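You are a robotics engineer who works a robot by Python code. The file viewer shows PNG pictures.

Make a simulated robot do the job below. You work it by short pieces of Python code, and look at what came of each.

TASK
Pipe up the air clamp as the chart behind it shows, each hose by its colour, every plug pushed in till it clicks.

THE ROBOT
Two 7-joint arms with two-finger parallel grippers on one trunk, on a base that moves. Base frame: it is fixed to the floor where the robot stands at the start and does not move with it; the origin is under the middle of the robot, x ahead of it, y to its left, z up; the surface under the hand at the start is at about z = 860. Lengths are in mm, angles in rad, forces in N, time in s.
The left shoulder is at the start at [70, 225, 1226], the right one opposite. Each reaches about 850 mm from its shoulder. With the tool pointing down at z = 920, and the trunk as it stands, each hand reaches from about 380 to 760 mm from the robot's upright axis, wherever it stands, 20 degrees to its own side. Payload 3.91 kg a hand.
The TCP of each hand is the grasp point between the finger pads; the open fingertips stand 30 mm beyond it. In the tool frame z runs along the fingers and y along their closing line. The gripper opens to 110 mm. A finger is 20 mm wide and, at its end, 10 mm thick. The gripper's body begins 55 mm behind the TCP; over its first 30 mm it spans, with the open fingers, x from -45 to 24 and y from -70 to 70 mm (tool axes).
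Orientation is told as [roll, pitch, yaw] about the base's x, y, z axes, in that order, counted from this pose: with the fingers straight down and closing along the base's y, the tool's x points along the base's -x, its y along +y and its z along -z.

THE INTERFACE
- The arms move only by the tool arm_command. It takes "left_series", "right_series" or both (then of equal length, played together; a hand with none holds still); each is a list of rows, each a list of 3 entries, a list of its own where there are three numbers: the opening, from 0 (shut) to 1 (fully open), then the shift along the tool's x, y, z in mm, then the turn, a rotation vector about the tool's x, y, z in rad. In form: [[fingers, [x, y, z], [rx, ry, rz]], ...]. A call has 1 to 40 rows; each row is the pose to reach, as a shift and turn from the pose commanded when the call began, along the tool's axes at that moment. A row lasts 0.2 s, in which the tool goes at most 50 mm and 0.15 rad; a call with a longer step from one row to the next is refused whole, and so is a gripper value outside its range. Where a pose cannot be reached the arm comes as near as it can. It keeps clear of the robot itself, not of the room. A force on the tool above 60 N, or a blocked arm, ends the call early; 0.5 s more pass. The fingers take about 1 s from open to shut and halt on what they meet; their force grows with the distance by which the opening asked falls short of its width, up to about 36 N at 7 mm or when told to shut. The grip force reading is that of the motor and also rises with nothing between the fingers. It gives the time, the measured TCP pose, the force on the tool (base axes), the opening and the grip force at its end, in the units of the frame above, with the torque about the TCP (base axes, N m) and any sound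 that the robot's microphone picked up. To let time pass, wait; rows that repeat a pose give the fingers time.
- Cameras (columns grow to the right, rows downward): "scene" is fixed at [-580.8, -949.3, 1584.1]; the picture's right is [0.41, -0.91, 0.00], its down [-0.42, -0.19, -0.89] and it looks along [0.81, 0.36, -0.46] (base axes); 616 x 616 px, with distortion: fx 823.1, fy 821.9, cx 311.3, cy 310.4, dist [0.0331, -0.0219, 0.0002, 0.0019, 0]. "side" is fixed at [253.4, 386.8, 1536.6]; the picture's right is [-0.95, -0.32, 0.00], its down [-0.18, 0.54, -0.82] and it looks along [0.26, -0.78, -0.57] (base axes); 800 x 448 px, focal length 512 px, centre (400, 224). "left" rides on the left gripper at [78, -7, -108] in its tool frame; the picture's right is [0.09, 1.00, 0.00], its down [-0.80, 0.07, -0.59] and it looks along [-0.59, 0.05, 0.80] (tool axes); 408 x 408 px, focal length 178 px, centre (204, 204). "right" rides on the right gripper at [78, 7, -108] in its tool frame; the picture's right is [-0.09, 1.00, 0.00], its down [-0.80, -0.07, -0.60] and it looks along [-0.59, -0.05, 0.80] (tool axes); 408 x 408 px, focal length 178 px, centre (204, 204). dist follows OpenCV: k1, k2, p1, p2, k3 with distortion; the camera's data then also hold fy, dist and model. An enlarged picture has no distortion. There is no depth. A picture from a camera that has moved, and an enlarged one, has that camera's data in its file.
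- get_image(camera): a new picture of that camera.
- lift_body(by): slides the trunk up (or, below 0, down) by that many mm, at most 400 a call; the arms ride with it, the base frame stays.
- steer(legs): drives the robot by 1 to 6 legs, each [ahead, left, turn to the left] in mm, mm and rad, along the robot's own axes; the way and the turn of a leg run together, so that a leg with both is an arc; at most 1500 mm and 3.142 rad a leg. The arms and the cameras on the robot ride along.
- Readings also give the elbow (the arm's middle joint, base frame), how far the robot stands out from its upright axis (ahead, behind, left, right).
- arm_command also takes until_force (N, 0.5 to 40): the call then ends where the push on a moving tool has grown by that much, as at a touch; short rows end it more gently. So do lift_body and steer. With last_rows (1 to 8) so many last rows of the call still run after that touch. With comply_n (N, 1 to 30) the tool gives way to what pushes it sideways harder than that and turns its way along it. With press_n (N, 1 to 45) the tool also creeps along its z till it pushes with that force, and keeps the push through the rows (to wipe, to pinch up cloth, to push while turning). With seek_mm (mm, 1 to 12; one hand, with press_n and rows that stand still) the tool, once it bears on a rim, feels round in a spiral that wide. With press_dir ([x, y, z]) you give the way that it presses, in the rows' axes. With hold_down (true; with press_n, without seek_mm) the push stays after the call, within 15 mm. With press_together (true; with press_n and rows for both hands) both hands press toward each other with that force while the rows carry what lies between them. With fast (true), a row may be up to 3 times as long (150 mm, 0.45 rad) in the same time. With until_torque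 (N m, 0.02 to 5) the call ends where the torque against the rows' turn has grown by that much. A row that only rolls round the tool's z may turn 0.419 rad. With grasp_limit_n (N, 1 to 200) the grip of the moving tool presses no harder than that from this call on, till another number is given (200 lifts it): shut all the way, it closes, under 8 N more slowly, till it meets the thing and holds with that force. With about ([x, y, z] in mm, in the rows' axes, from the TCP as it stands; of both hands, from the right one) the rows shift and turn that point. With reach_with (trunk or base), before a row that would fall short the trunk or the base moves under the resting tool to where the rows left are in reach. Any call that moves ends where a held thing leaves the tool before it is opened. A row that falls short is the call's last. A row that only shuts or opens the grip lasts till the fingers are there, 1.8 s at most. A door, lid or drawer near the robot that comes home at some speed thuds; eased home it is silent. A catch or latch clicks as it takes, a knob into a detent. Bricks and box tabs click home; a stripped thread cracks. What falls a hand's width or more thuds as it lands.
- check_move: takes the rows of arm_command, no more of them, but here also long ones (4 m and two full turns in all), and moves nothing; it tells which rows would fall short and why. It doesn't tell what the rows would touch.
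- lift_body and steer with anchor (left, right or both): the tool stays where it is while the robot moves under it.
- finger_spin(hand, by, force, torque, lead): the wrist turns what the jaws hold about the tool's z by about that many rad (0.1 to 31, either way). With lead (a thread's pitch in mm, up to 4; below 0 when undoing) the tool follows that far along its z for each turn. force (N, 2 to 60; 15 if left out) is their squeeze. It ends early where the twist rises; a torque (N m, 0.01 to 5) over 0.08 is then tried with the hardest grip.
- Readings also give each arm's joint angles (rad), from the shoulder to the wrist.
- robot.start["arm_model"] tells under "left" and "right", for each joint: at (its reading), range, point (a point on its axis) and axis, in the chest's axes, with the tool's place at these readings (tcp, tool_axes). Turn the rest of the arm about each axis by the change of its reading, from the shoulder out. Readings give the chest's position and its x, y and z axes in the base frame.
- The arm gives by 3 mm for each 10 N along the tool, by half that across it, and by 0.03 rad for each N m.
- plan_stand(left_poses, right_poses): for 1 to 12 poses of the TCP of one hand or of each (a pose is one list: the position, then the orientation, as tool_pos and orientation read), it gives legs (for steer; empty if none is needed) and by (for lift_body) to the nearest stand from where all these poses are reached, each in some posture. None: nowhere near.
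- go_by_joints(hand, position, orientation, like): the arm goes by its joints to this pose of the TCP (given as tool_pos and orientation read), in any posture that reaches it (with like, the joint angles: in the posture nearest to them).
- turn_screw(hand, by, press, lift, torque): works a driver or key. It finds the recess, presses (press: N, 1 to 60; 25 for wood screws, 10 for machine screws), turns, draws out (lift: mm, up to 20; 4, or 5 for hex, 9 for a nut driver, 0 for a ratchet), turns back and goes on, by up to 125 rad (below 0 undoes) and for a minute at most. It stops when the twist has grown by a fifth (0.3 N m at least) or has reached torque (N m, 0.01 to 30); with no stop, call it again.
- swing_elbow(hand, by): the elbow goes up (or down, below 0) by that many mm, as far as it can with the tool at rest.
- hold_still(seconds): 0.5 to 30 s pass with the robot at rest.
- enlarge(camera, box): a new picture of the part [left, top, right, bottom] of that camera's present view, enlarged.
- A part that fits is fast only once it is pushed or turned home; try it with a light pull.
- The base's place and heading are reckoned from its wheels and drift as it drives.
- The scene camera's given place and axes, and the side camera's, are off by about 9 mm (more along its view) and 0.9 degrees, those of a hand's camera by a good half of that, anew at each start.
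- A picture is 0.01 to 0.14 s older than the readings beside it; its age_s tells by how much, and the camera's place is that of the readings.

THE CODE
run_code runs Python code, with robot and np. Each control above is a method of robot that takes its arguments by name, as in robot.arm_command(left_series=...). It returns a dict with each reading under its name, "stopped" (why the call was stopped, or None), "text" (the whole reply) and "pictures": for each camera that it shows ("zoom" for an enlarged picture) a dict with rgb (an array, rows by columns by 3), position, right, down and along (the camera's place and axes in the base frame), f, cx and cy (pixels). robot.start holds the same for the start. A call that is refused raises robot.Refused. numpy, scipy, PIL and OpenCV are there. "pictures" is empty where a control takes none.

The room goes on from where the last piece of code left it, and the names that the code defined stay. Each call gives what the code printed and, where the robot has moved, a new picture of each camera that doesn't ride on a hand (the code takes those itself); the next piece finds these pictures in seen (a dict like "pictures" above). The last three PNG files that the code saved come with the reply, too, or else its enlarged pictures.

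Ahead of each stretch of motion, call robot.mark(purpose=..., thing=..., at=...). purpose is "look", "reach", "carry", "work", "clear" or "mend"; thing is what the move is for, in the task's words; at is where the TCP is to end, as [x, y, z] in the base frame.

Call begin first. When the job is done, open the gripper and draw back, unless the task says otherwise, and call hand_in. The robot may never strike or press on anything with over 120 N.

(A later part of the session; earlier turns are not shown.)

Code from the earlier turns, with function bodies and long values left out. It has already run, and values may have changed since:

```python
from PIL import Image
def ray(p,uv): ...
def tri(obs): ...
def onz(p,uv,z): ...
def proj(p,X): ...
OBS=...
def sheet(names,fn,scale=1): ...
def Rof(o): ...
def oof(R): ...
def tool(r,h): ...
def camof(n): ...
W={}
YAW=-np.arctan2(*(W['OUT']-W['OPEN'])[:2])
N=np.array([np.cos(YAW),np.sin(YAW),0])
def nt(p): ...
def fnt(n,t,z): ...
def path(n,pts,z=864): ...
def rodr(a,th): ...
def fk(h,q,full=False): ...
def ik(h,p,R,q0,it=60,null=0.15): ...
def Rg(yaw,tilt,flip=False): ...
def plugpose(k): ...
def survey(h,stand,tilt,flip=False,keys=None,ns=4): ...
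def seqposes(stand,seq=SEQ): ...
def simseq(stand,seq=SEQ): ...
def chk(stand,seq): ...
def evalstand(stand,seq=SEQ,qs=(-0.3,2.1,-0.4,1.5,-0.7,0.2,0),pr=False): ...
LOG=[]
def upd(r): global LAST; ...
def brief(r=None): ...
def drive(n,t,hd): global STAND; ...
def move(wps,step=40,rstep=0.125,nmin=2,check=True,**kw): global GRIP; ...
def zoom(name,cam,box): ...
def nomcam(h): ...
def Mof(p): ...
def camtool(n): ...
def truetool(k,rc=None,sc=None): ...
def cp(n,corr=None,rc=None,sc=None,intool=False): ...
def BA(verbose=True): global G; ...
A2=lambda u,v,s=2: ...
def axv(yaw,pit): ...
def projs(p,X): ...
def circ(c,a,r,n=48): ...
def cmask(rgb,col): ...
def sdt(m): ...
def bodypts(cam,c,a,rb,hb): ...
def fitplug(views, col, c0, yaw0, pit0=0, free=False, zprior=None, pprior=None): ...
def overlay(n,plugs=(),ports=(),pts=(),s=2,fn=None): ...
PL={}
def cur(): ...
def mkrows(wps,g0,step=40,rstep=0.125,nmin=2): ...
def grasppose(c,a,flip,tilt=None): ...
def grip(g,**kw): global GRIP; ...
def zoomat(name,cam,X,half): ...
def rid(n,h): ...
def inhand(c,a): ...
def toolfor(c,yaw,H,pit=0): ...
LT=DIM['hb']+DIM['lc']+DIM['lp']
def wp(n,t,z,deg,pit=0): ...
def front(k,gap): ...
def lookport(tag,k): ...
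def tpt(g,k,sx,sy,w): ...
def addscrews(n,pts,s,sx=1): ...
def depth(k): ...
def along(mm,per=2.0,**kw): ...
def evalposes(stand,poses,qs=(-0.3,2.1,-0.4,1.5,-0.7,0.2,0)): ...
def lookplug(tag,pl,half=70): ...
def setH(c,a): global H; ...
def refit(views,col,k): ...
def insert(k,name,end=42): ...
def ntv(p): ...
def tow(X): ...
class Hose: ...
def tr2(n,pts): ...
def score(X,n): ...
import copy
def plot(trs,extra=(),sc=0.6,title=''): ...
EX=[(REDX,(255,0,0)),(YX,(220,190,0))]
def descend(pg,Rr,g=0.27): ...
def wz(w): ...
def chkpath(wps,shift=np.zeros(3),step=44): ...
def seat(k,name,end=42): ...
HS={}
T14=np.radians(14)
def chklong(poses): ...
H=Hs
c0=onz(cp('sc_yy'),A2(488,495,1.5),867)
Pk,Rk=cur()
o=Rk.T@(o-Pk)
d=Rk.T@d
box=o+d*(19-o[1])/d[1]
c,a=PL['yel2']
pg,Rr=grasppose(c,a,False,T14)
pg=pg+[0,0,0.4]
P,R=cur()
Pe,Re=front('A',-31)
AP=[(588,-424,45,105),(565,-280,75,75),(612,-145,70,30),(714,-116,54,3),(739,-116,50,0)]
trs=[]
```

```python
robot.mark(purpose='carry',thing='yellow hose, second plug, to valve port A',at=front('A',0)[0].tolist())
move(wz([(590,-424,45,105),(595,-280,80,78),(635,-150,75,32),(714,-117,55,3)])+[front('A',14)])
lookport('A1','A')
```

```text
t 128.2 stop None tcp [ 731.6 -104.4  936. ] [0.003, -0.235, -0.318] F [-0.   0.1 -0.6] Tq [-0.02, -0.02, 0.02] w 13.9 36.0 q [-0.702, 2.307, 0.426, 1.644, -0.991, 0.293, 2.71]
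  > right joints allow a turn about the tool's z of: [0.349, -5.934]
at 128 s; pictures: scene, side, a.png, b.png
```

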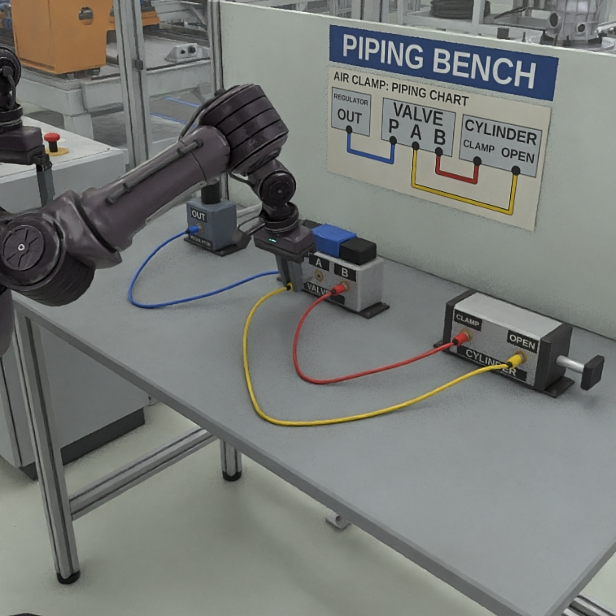

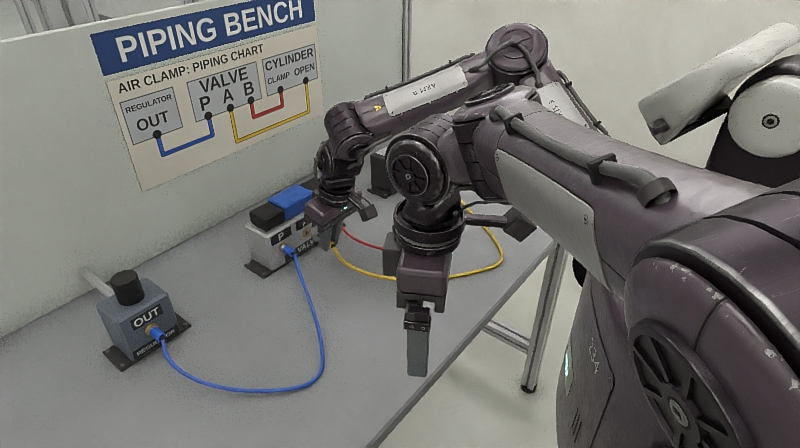

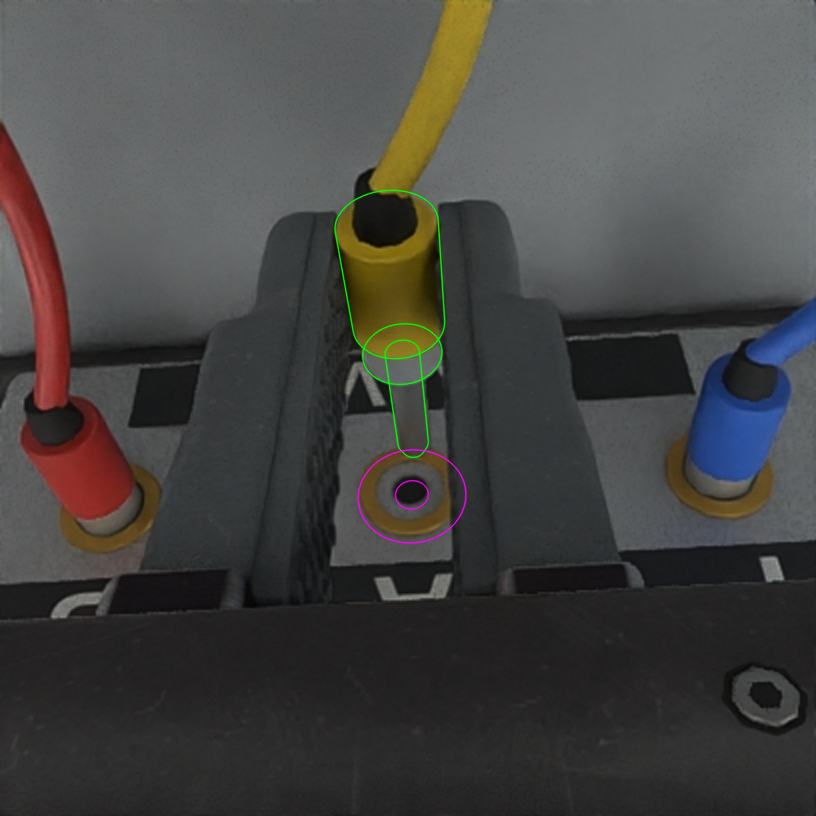

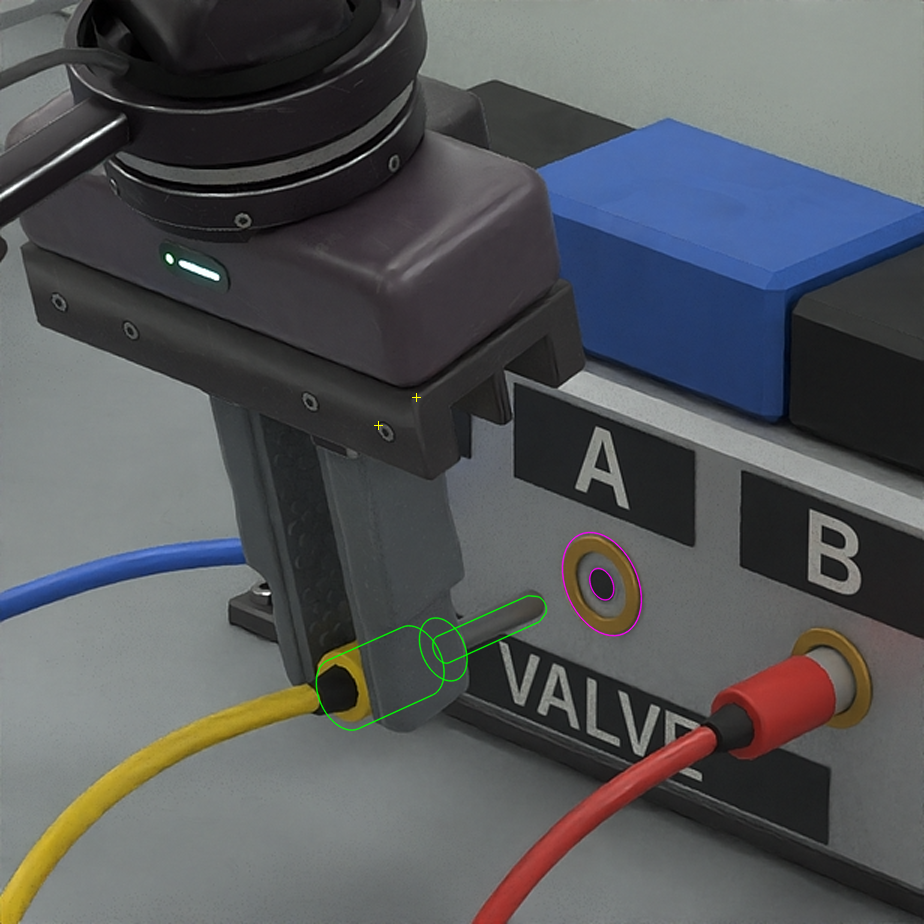

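```python
addscrews('sc_A1',[(58.5,301.5),(130,330),(310,401.5),(387,432.5)],1.5,1)
OBS['A']+=[('r_A1',A2(411.5,491.5)),('sc_A1',A2(602,584,1.5))]
BA(False)
c,a=refit([('r_A1',A2(413,442)),('sc_A1',A2(532,608,1.5))],'yellow','A')
P,R=cur();tipm=P+R@(H[0]+LT*H[1]);dl=R.T@(c+LT*a-tipm);print(dl)
if np.linalg.norm(dl)<2:
    H=(H[0]+dl,H[1]);seat('A','yellow plug',43)
```

```text
plug [ 735.9 -114.3  911.5] yaw 0.2 pitch -1.5 [] cost 95.8
in hand [-1.111  0.073 26.836] [-0.966 -0.004  0.257] 14.892137384260208
tip-port fit [-17.    1.5   0.7] model [-16.9   1.7   1.3]
tri [-16.7   1.6   0.8] [0.2, 0.2]
[ 0.26  -0.205  0.544]
t 131.5 stop None tcp [ 780.7 -104.9  936.5] [-0.007, -0.21, -0.325] F [-26.6  -3.5   2.9] Tq [0.11, 0.5, -0.02] w 14.0 36.1 q [-0.888, 2.4, 0.499, 1.346, -0.997, 0.414, 2.601]
  > right joints allow a turn about the tool's z of: [0.524, -5.76]
  > heard: snap
tip-port [31.  -0.4 -1.8]
t 132.7 stop None tcp [ 781.4 -105.2  934.4] [-0.004, -0.243, -0.326] F [ 5.3 -1.   1. ] Tq [-0.05, 0.03, -0.04] w 13.9 35.9 q [-0.845, 2.361, 0.497, 1.426, -0.993, 0.344, 2.627]
  > right joints allow a turn about the tool's z of: [0.524, -5.76]
tip-port [31.5 -0.3 -1.5]
at 133 s; pictures: scene, side, 309_zoom.png, 311_zoom.png
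```

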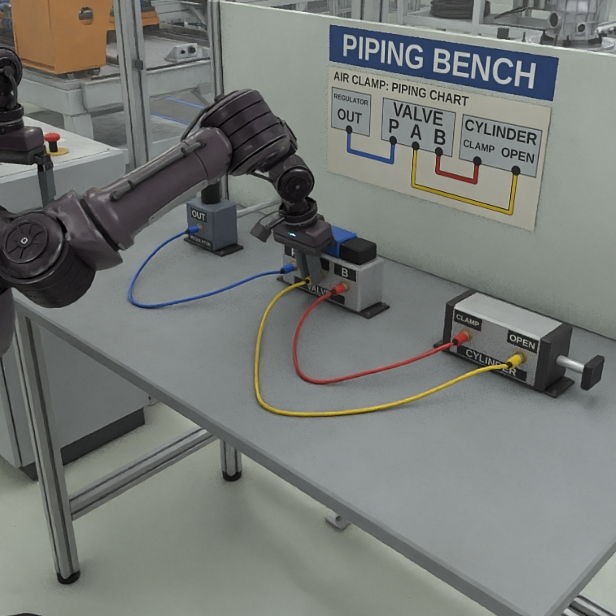

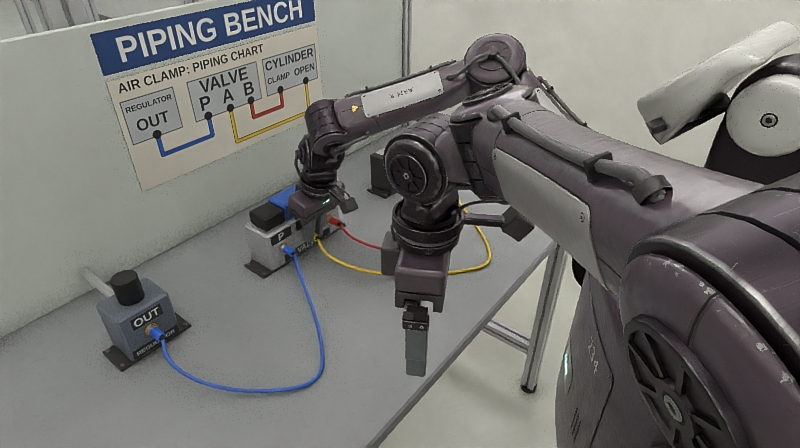

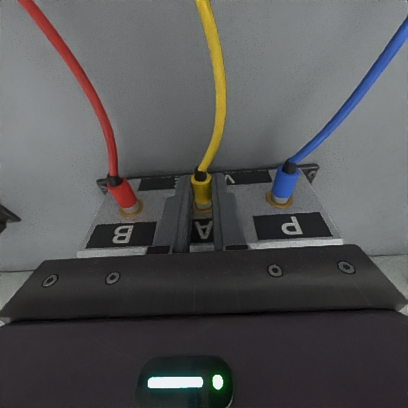

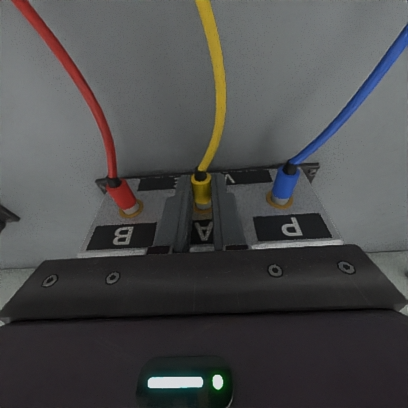

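```python
P,R=cur();pe=fnt(650,-170,1040)
robot.mark(purpose='clear',thing='yellow plug in valve port A',at=pe.tolist())
grip(0.33)
P,R=cur()
move([(P-40*R[:,2]-10*N,R,0.33),(pe,R,1.0)])
zoomat('sc_f1','scene',W['OUT'],52);zoomat('sc_f2','scene',W['A'],60);zoomat('sc_f3','scene',(W['OPEN']+W['CLAMP'])/2,60)
zoomat('sd_f1','side',W['OUT'],40);zoomat('sd_f2','side',W['A'],45)
seated=lambda k:(W[k]-(LT-30.5)*N,N)
ims=[overlay('sc_f1',[seated('OUT')],s=1),overlay('sc_f2',[seated(k) for k in 'PAB'],s=1),overlay('sc_f3',[seated(k) for k in('CLAMP','OPEN')],s=1)]
Image.fromarray(np.hstack(ims)).save('a.png');sheet(['sd_f1','sd_f2'],'b.png');sheet(['sc_f1','sc_f2','sc_f3'],'c.png')
print([l for t in LOG for l in t.split('\n') if l.startswith('heard')])
```

```text
t 134.1 stop None tcp [ 779.3 -105.5  935.8] [-0.009, -0.244, -0.322] F [-0.4  0.4 -0.5] Tq [-0.01, -0.01, -0.02] w 36.1 0.1 q [-0.845, 2.363, 0.496, 1.426, -0.993, 0.342, 2.625]
  > right_mean force: [1.66, -0.44, -0.84]
  > right joints allow a turn about the tool's z of: [0.524, -5.76]
t 135.8 stop None tcp [ 652.9 -159.3 1040. ] [-0.006, -0.238, -0.321] F [ 0.6 -0.5  0.6] Tq [-0.01, 0.03, 0.02] w 110.1 0.0 q [-0.122, 2.192, 0.229, 1.941, -1.264, 0.384, 2.663]
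  > right joints allow a turn about the tool's z of: [0.349, -5.76]
['heard: snap', 'heard: snap', 'heard: snap', 'heard: snap', 'heard: snap', 'heard: snap']
at 136 s; pictures: scene, side, a.png, b.png, c.png
```

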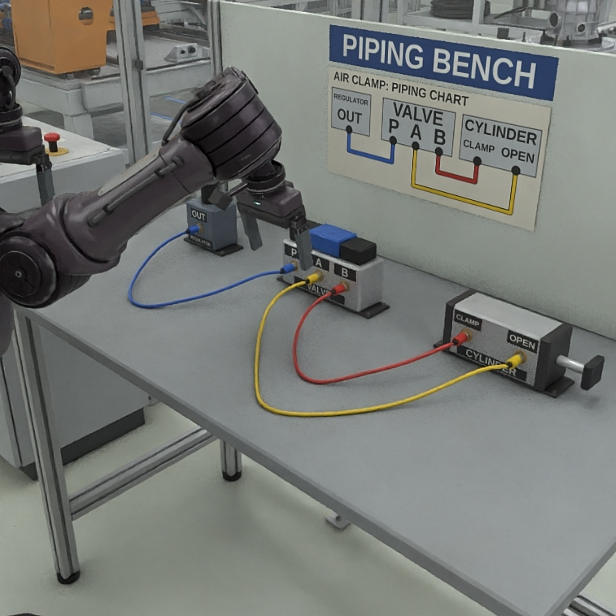

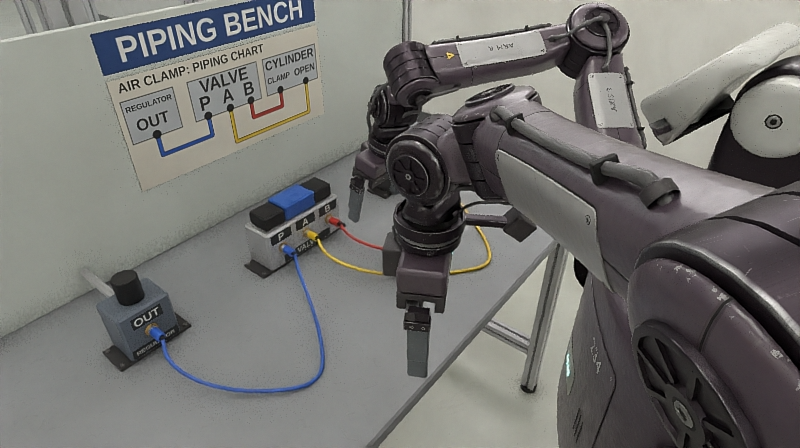

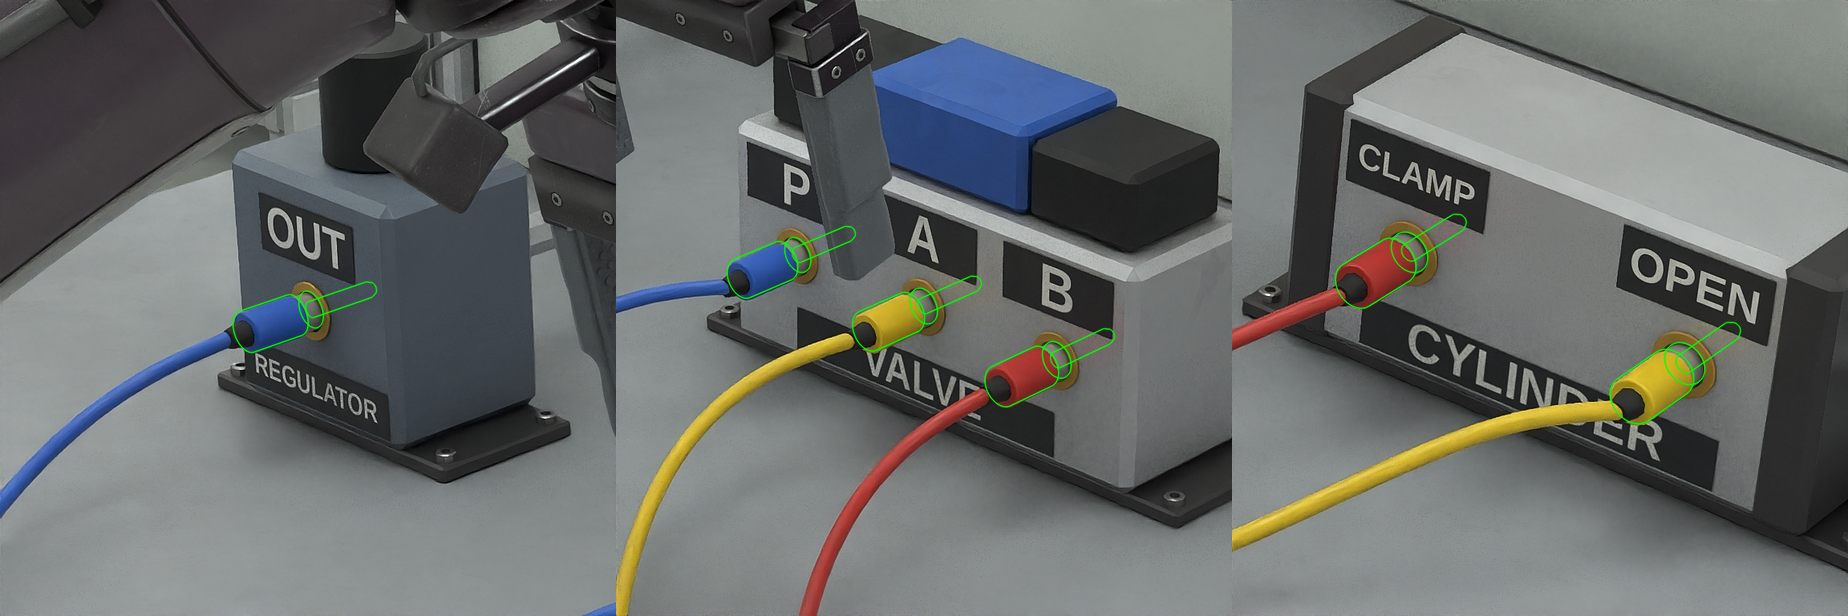

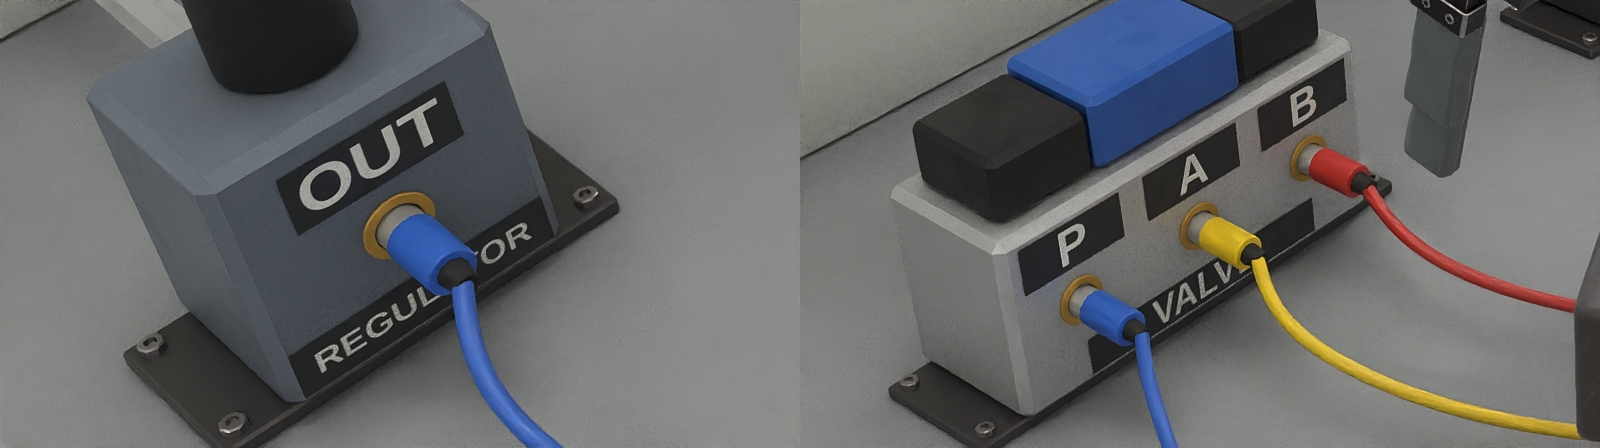

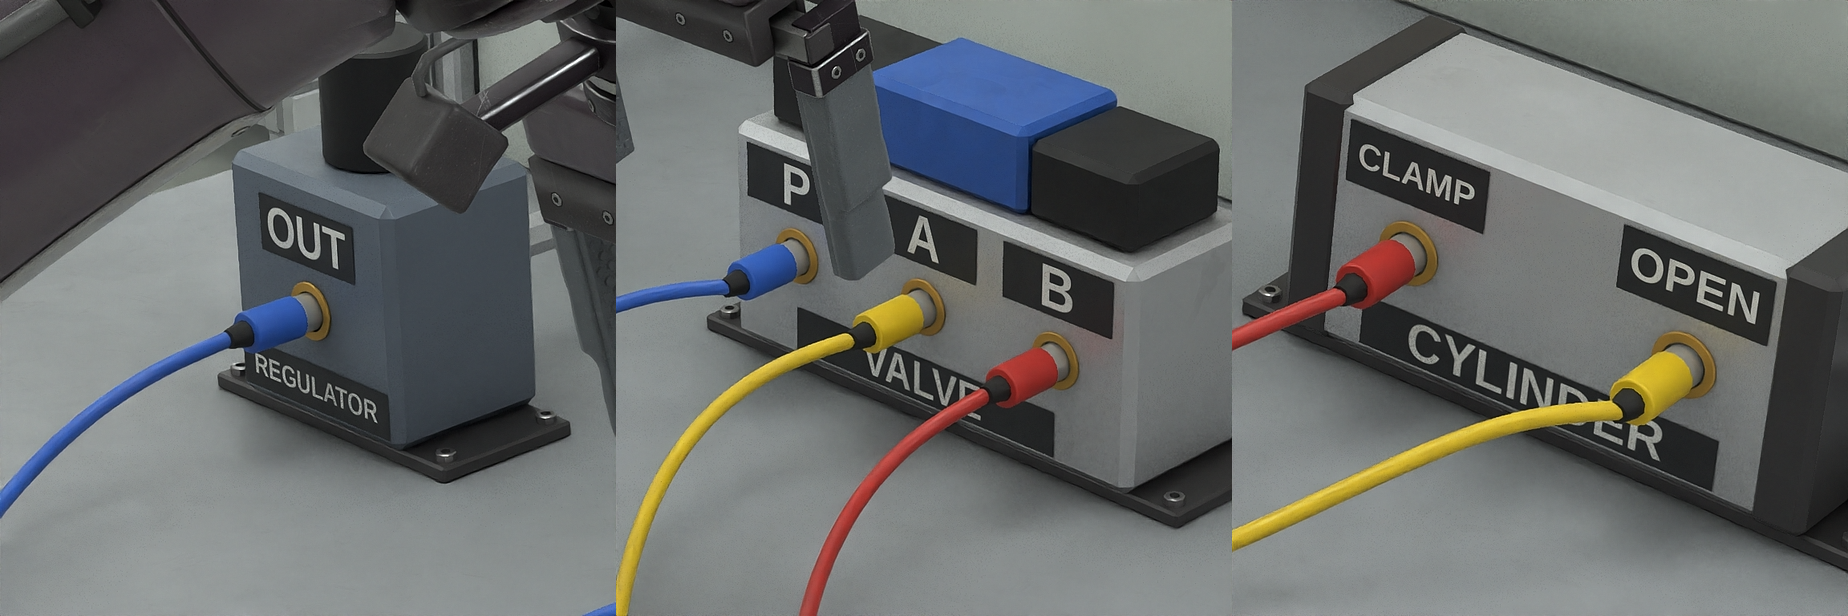

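Request:
hand_in()

```text
Handed in.
```

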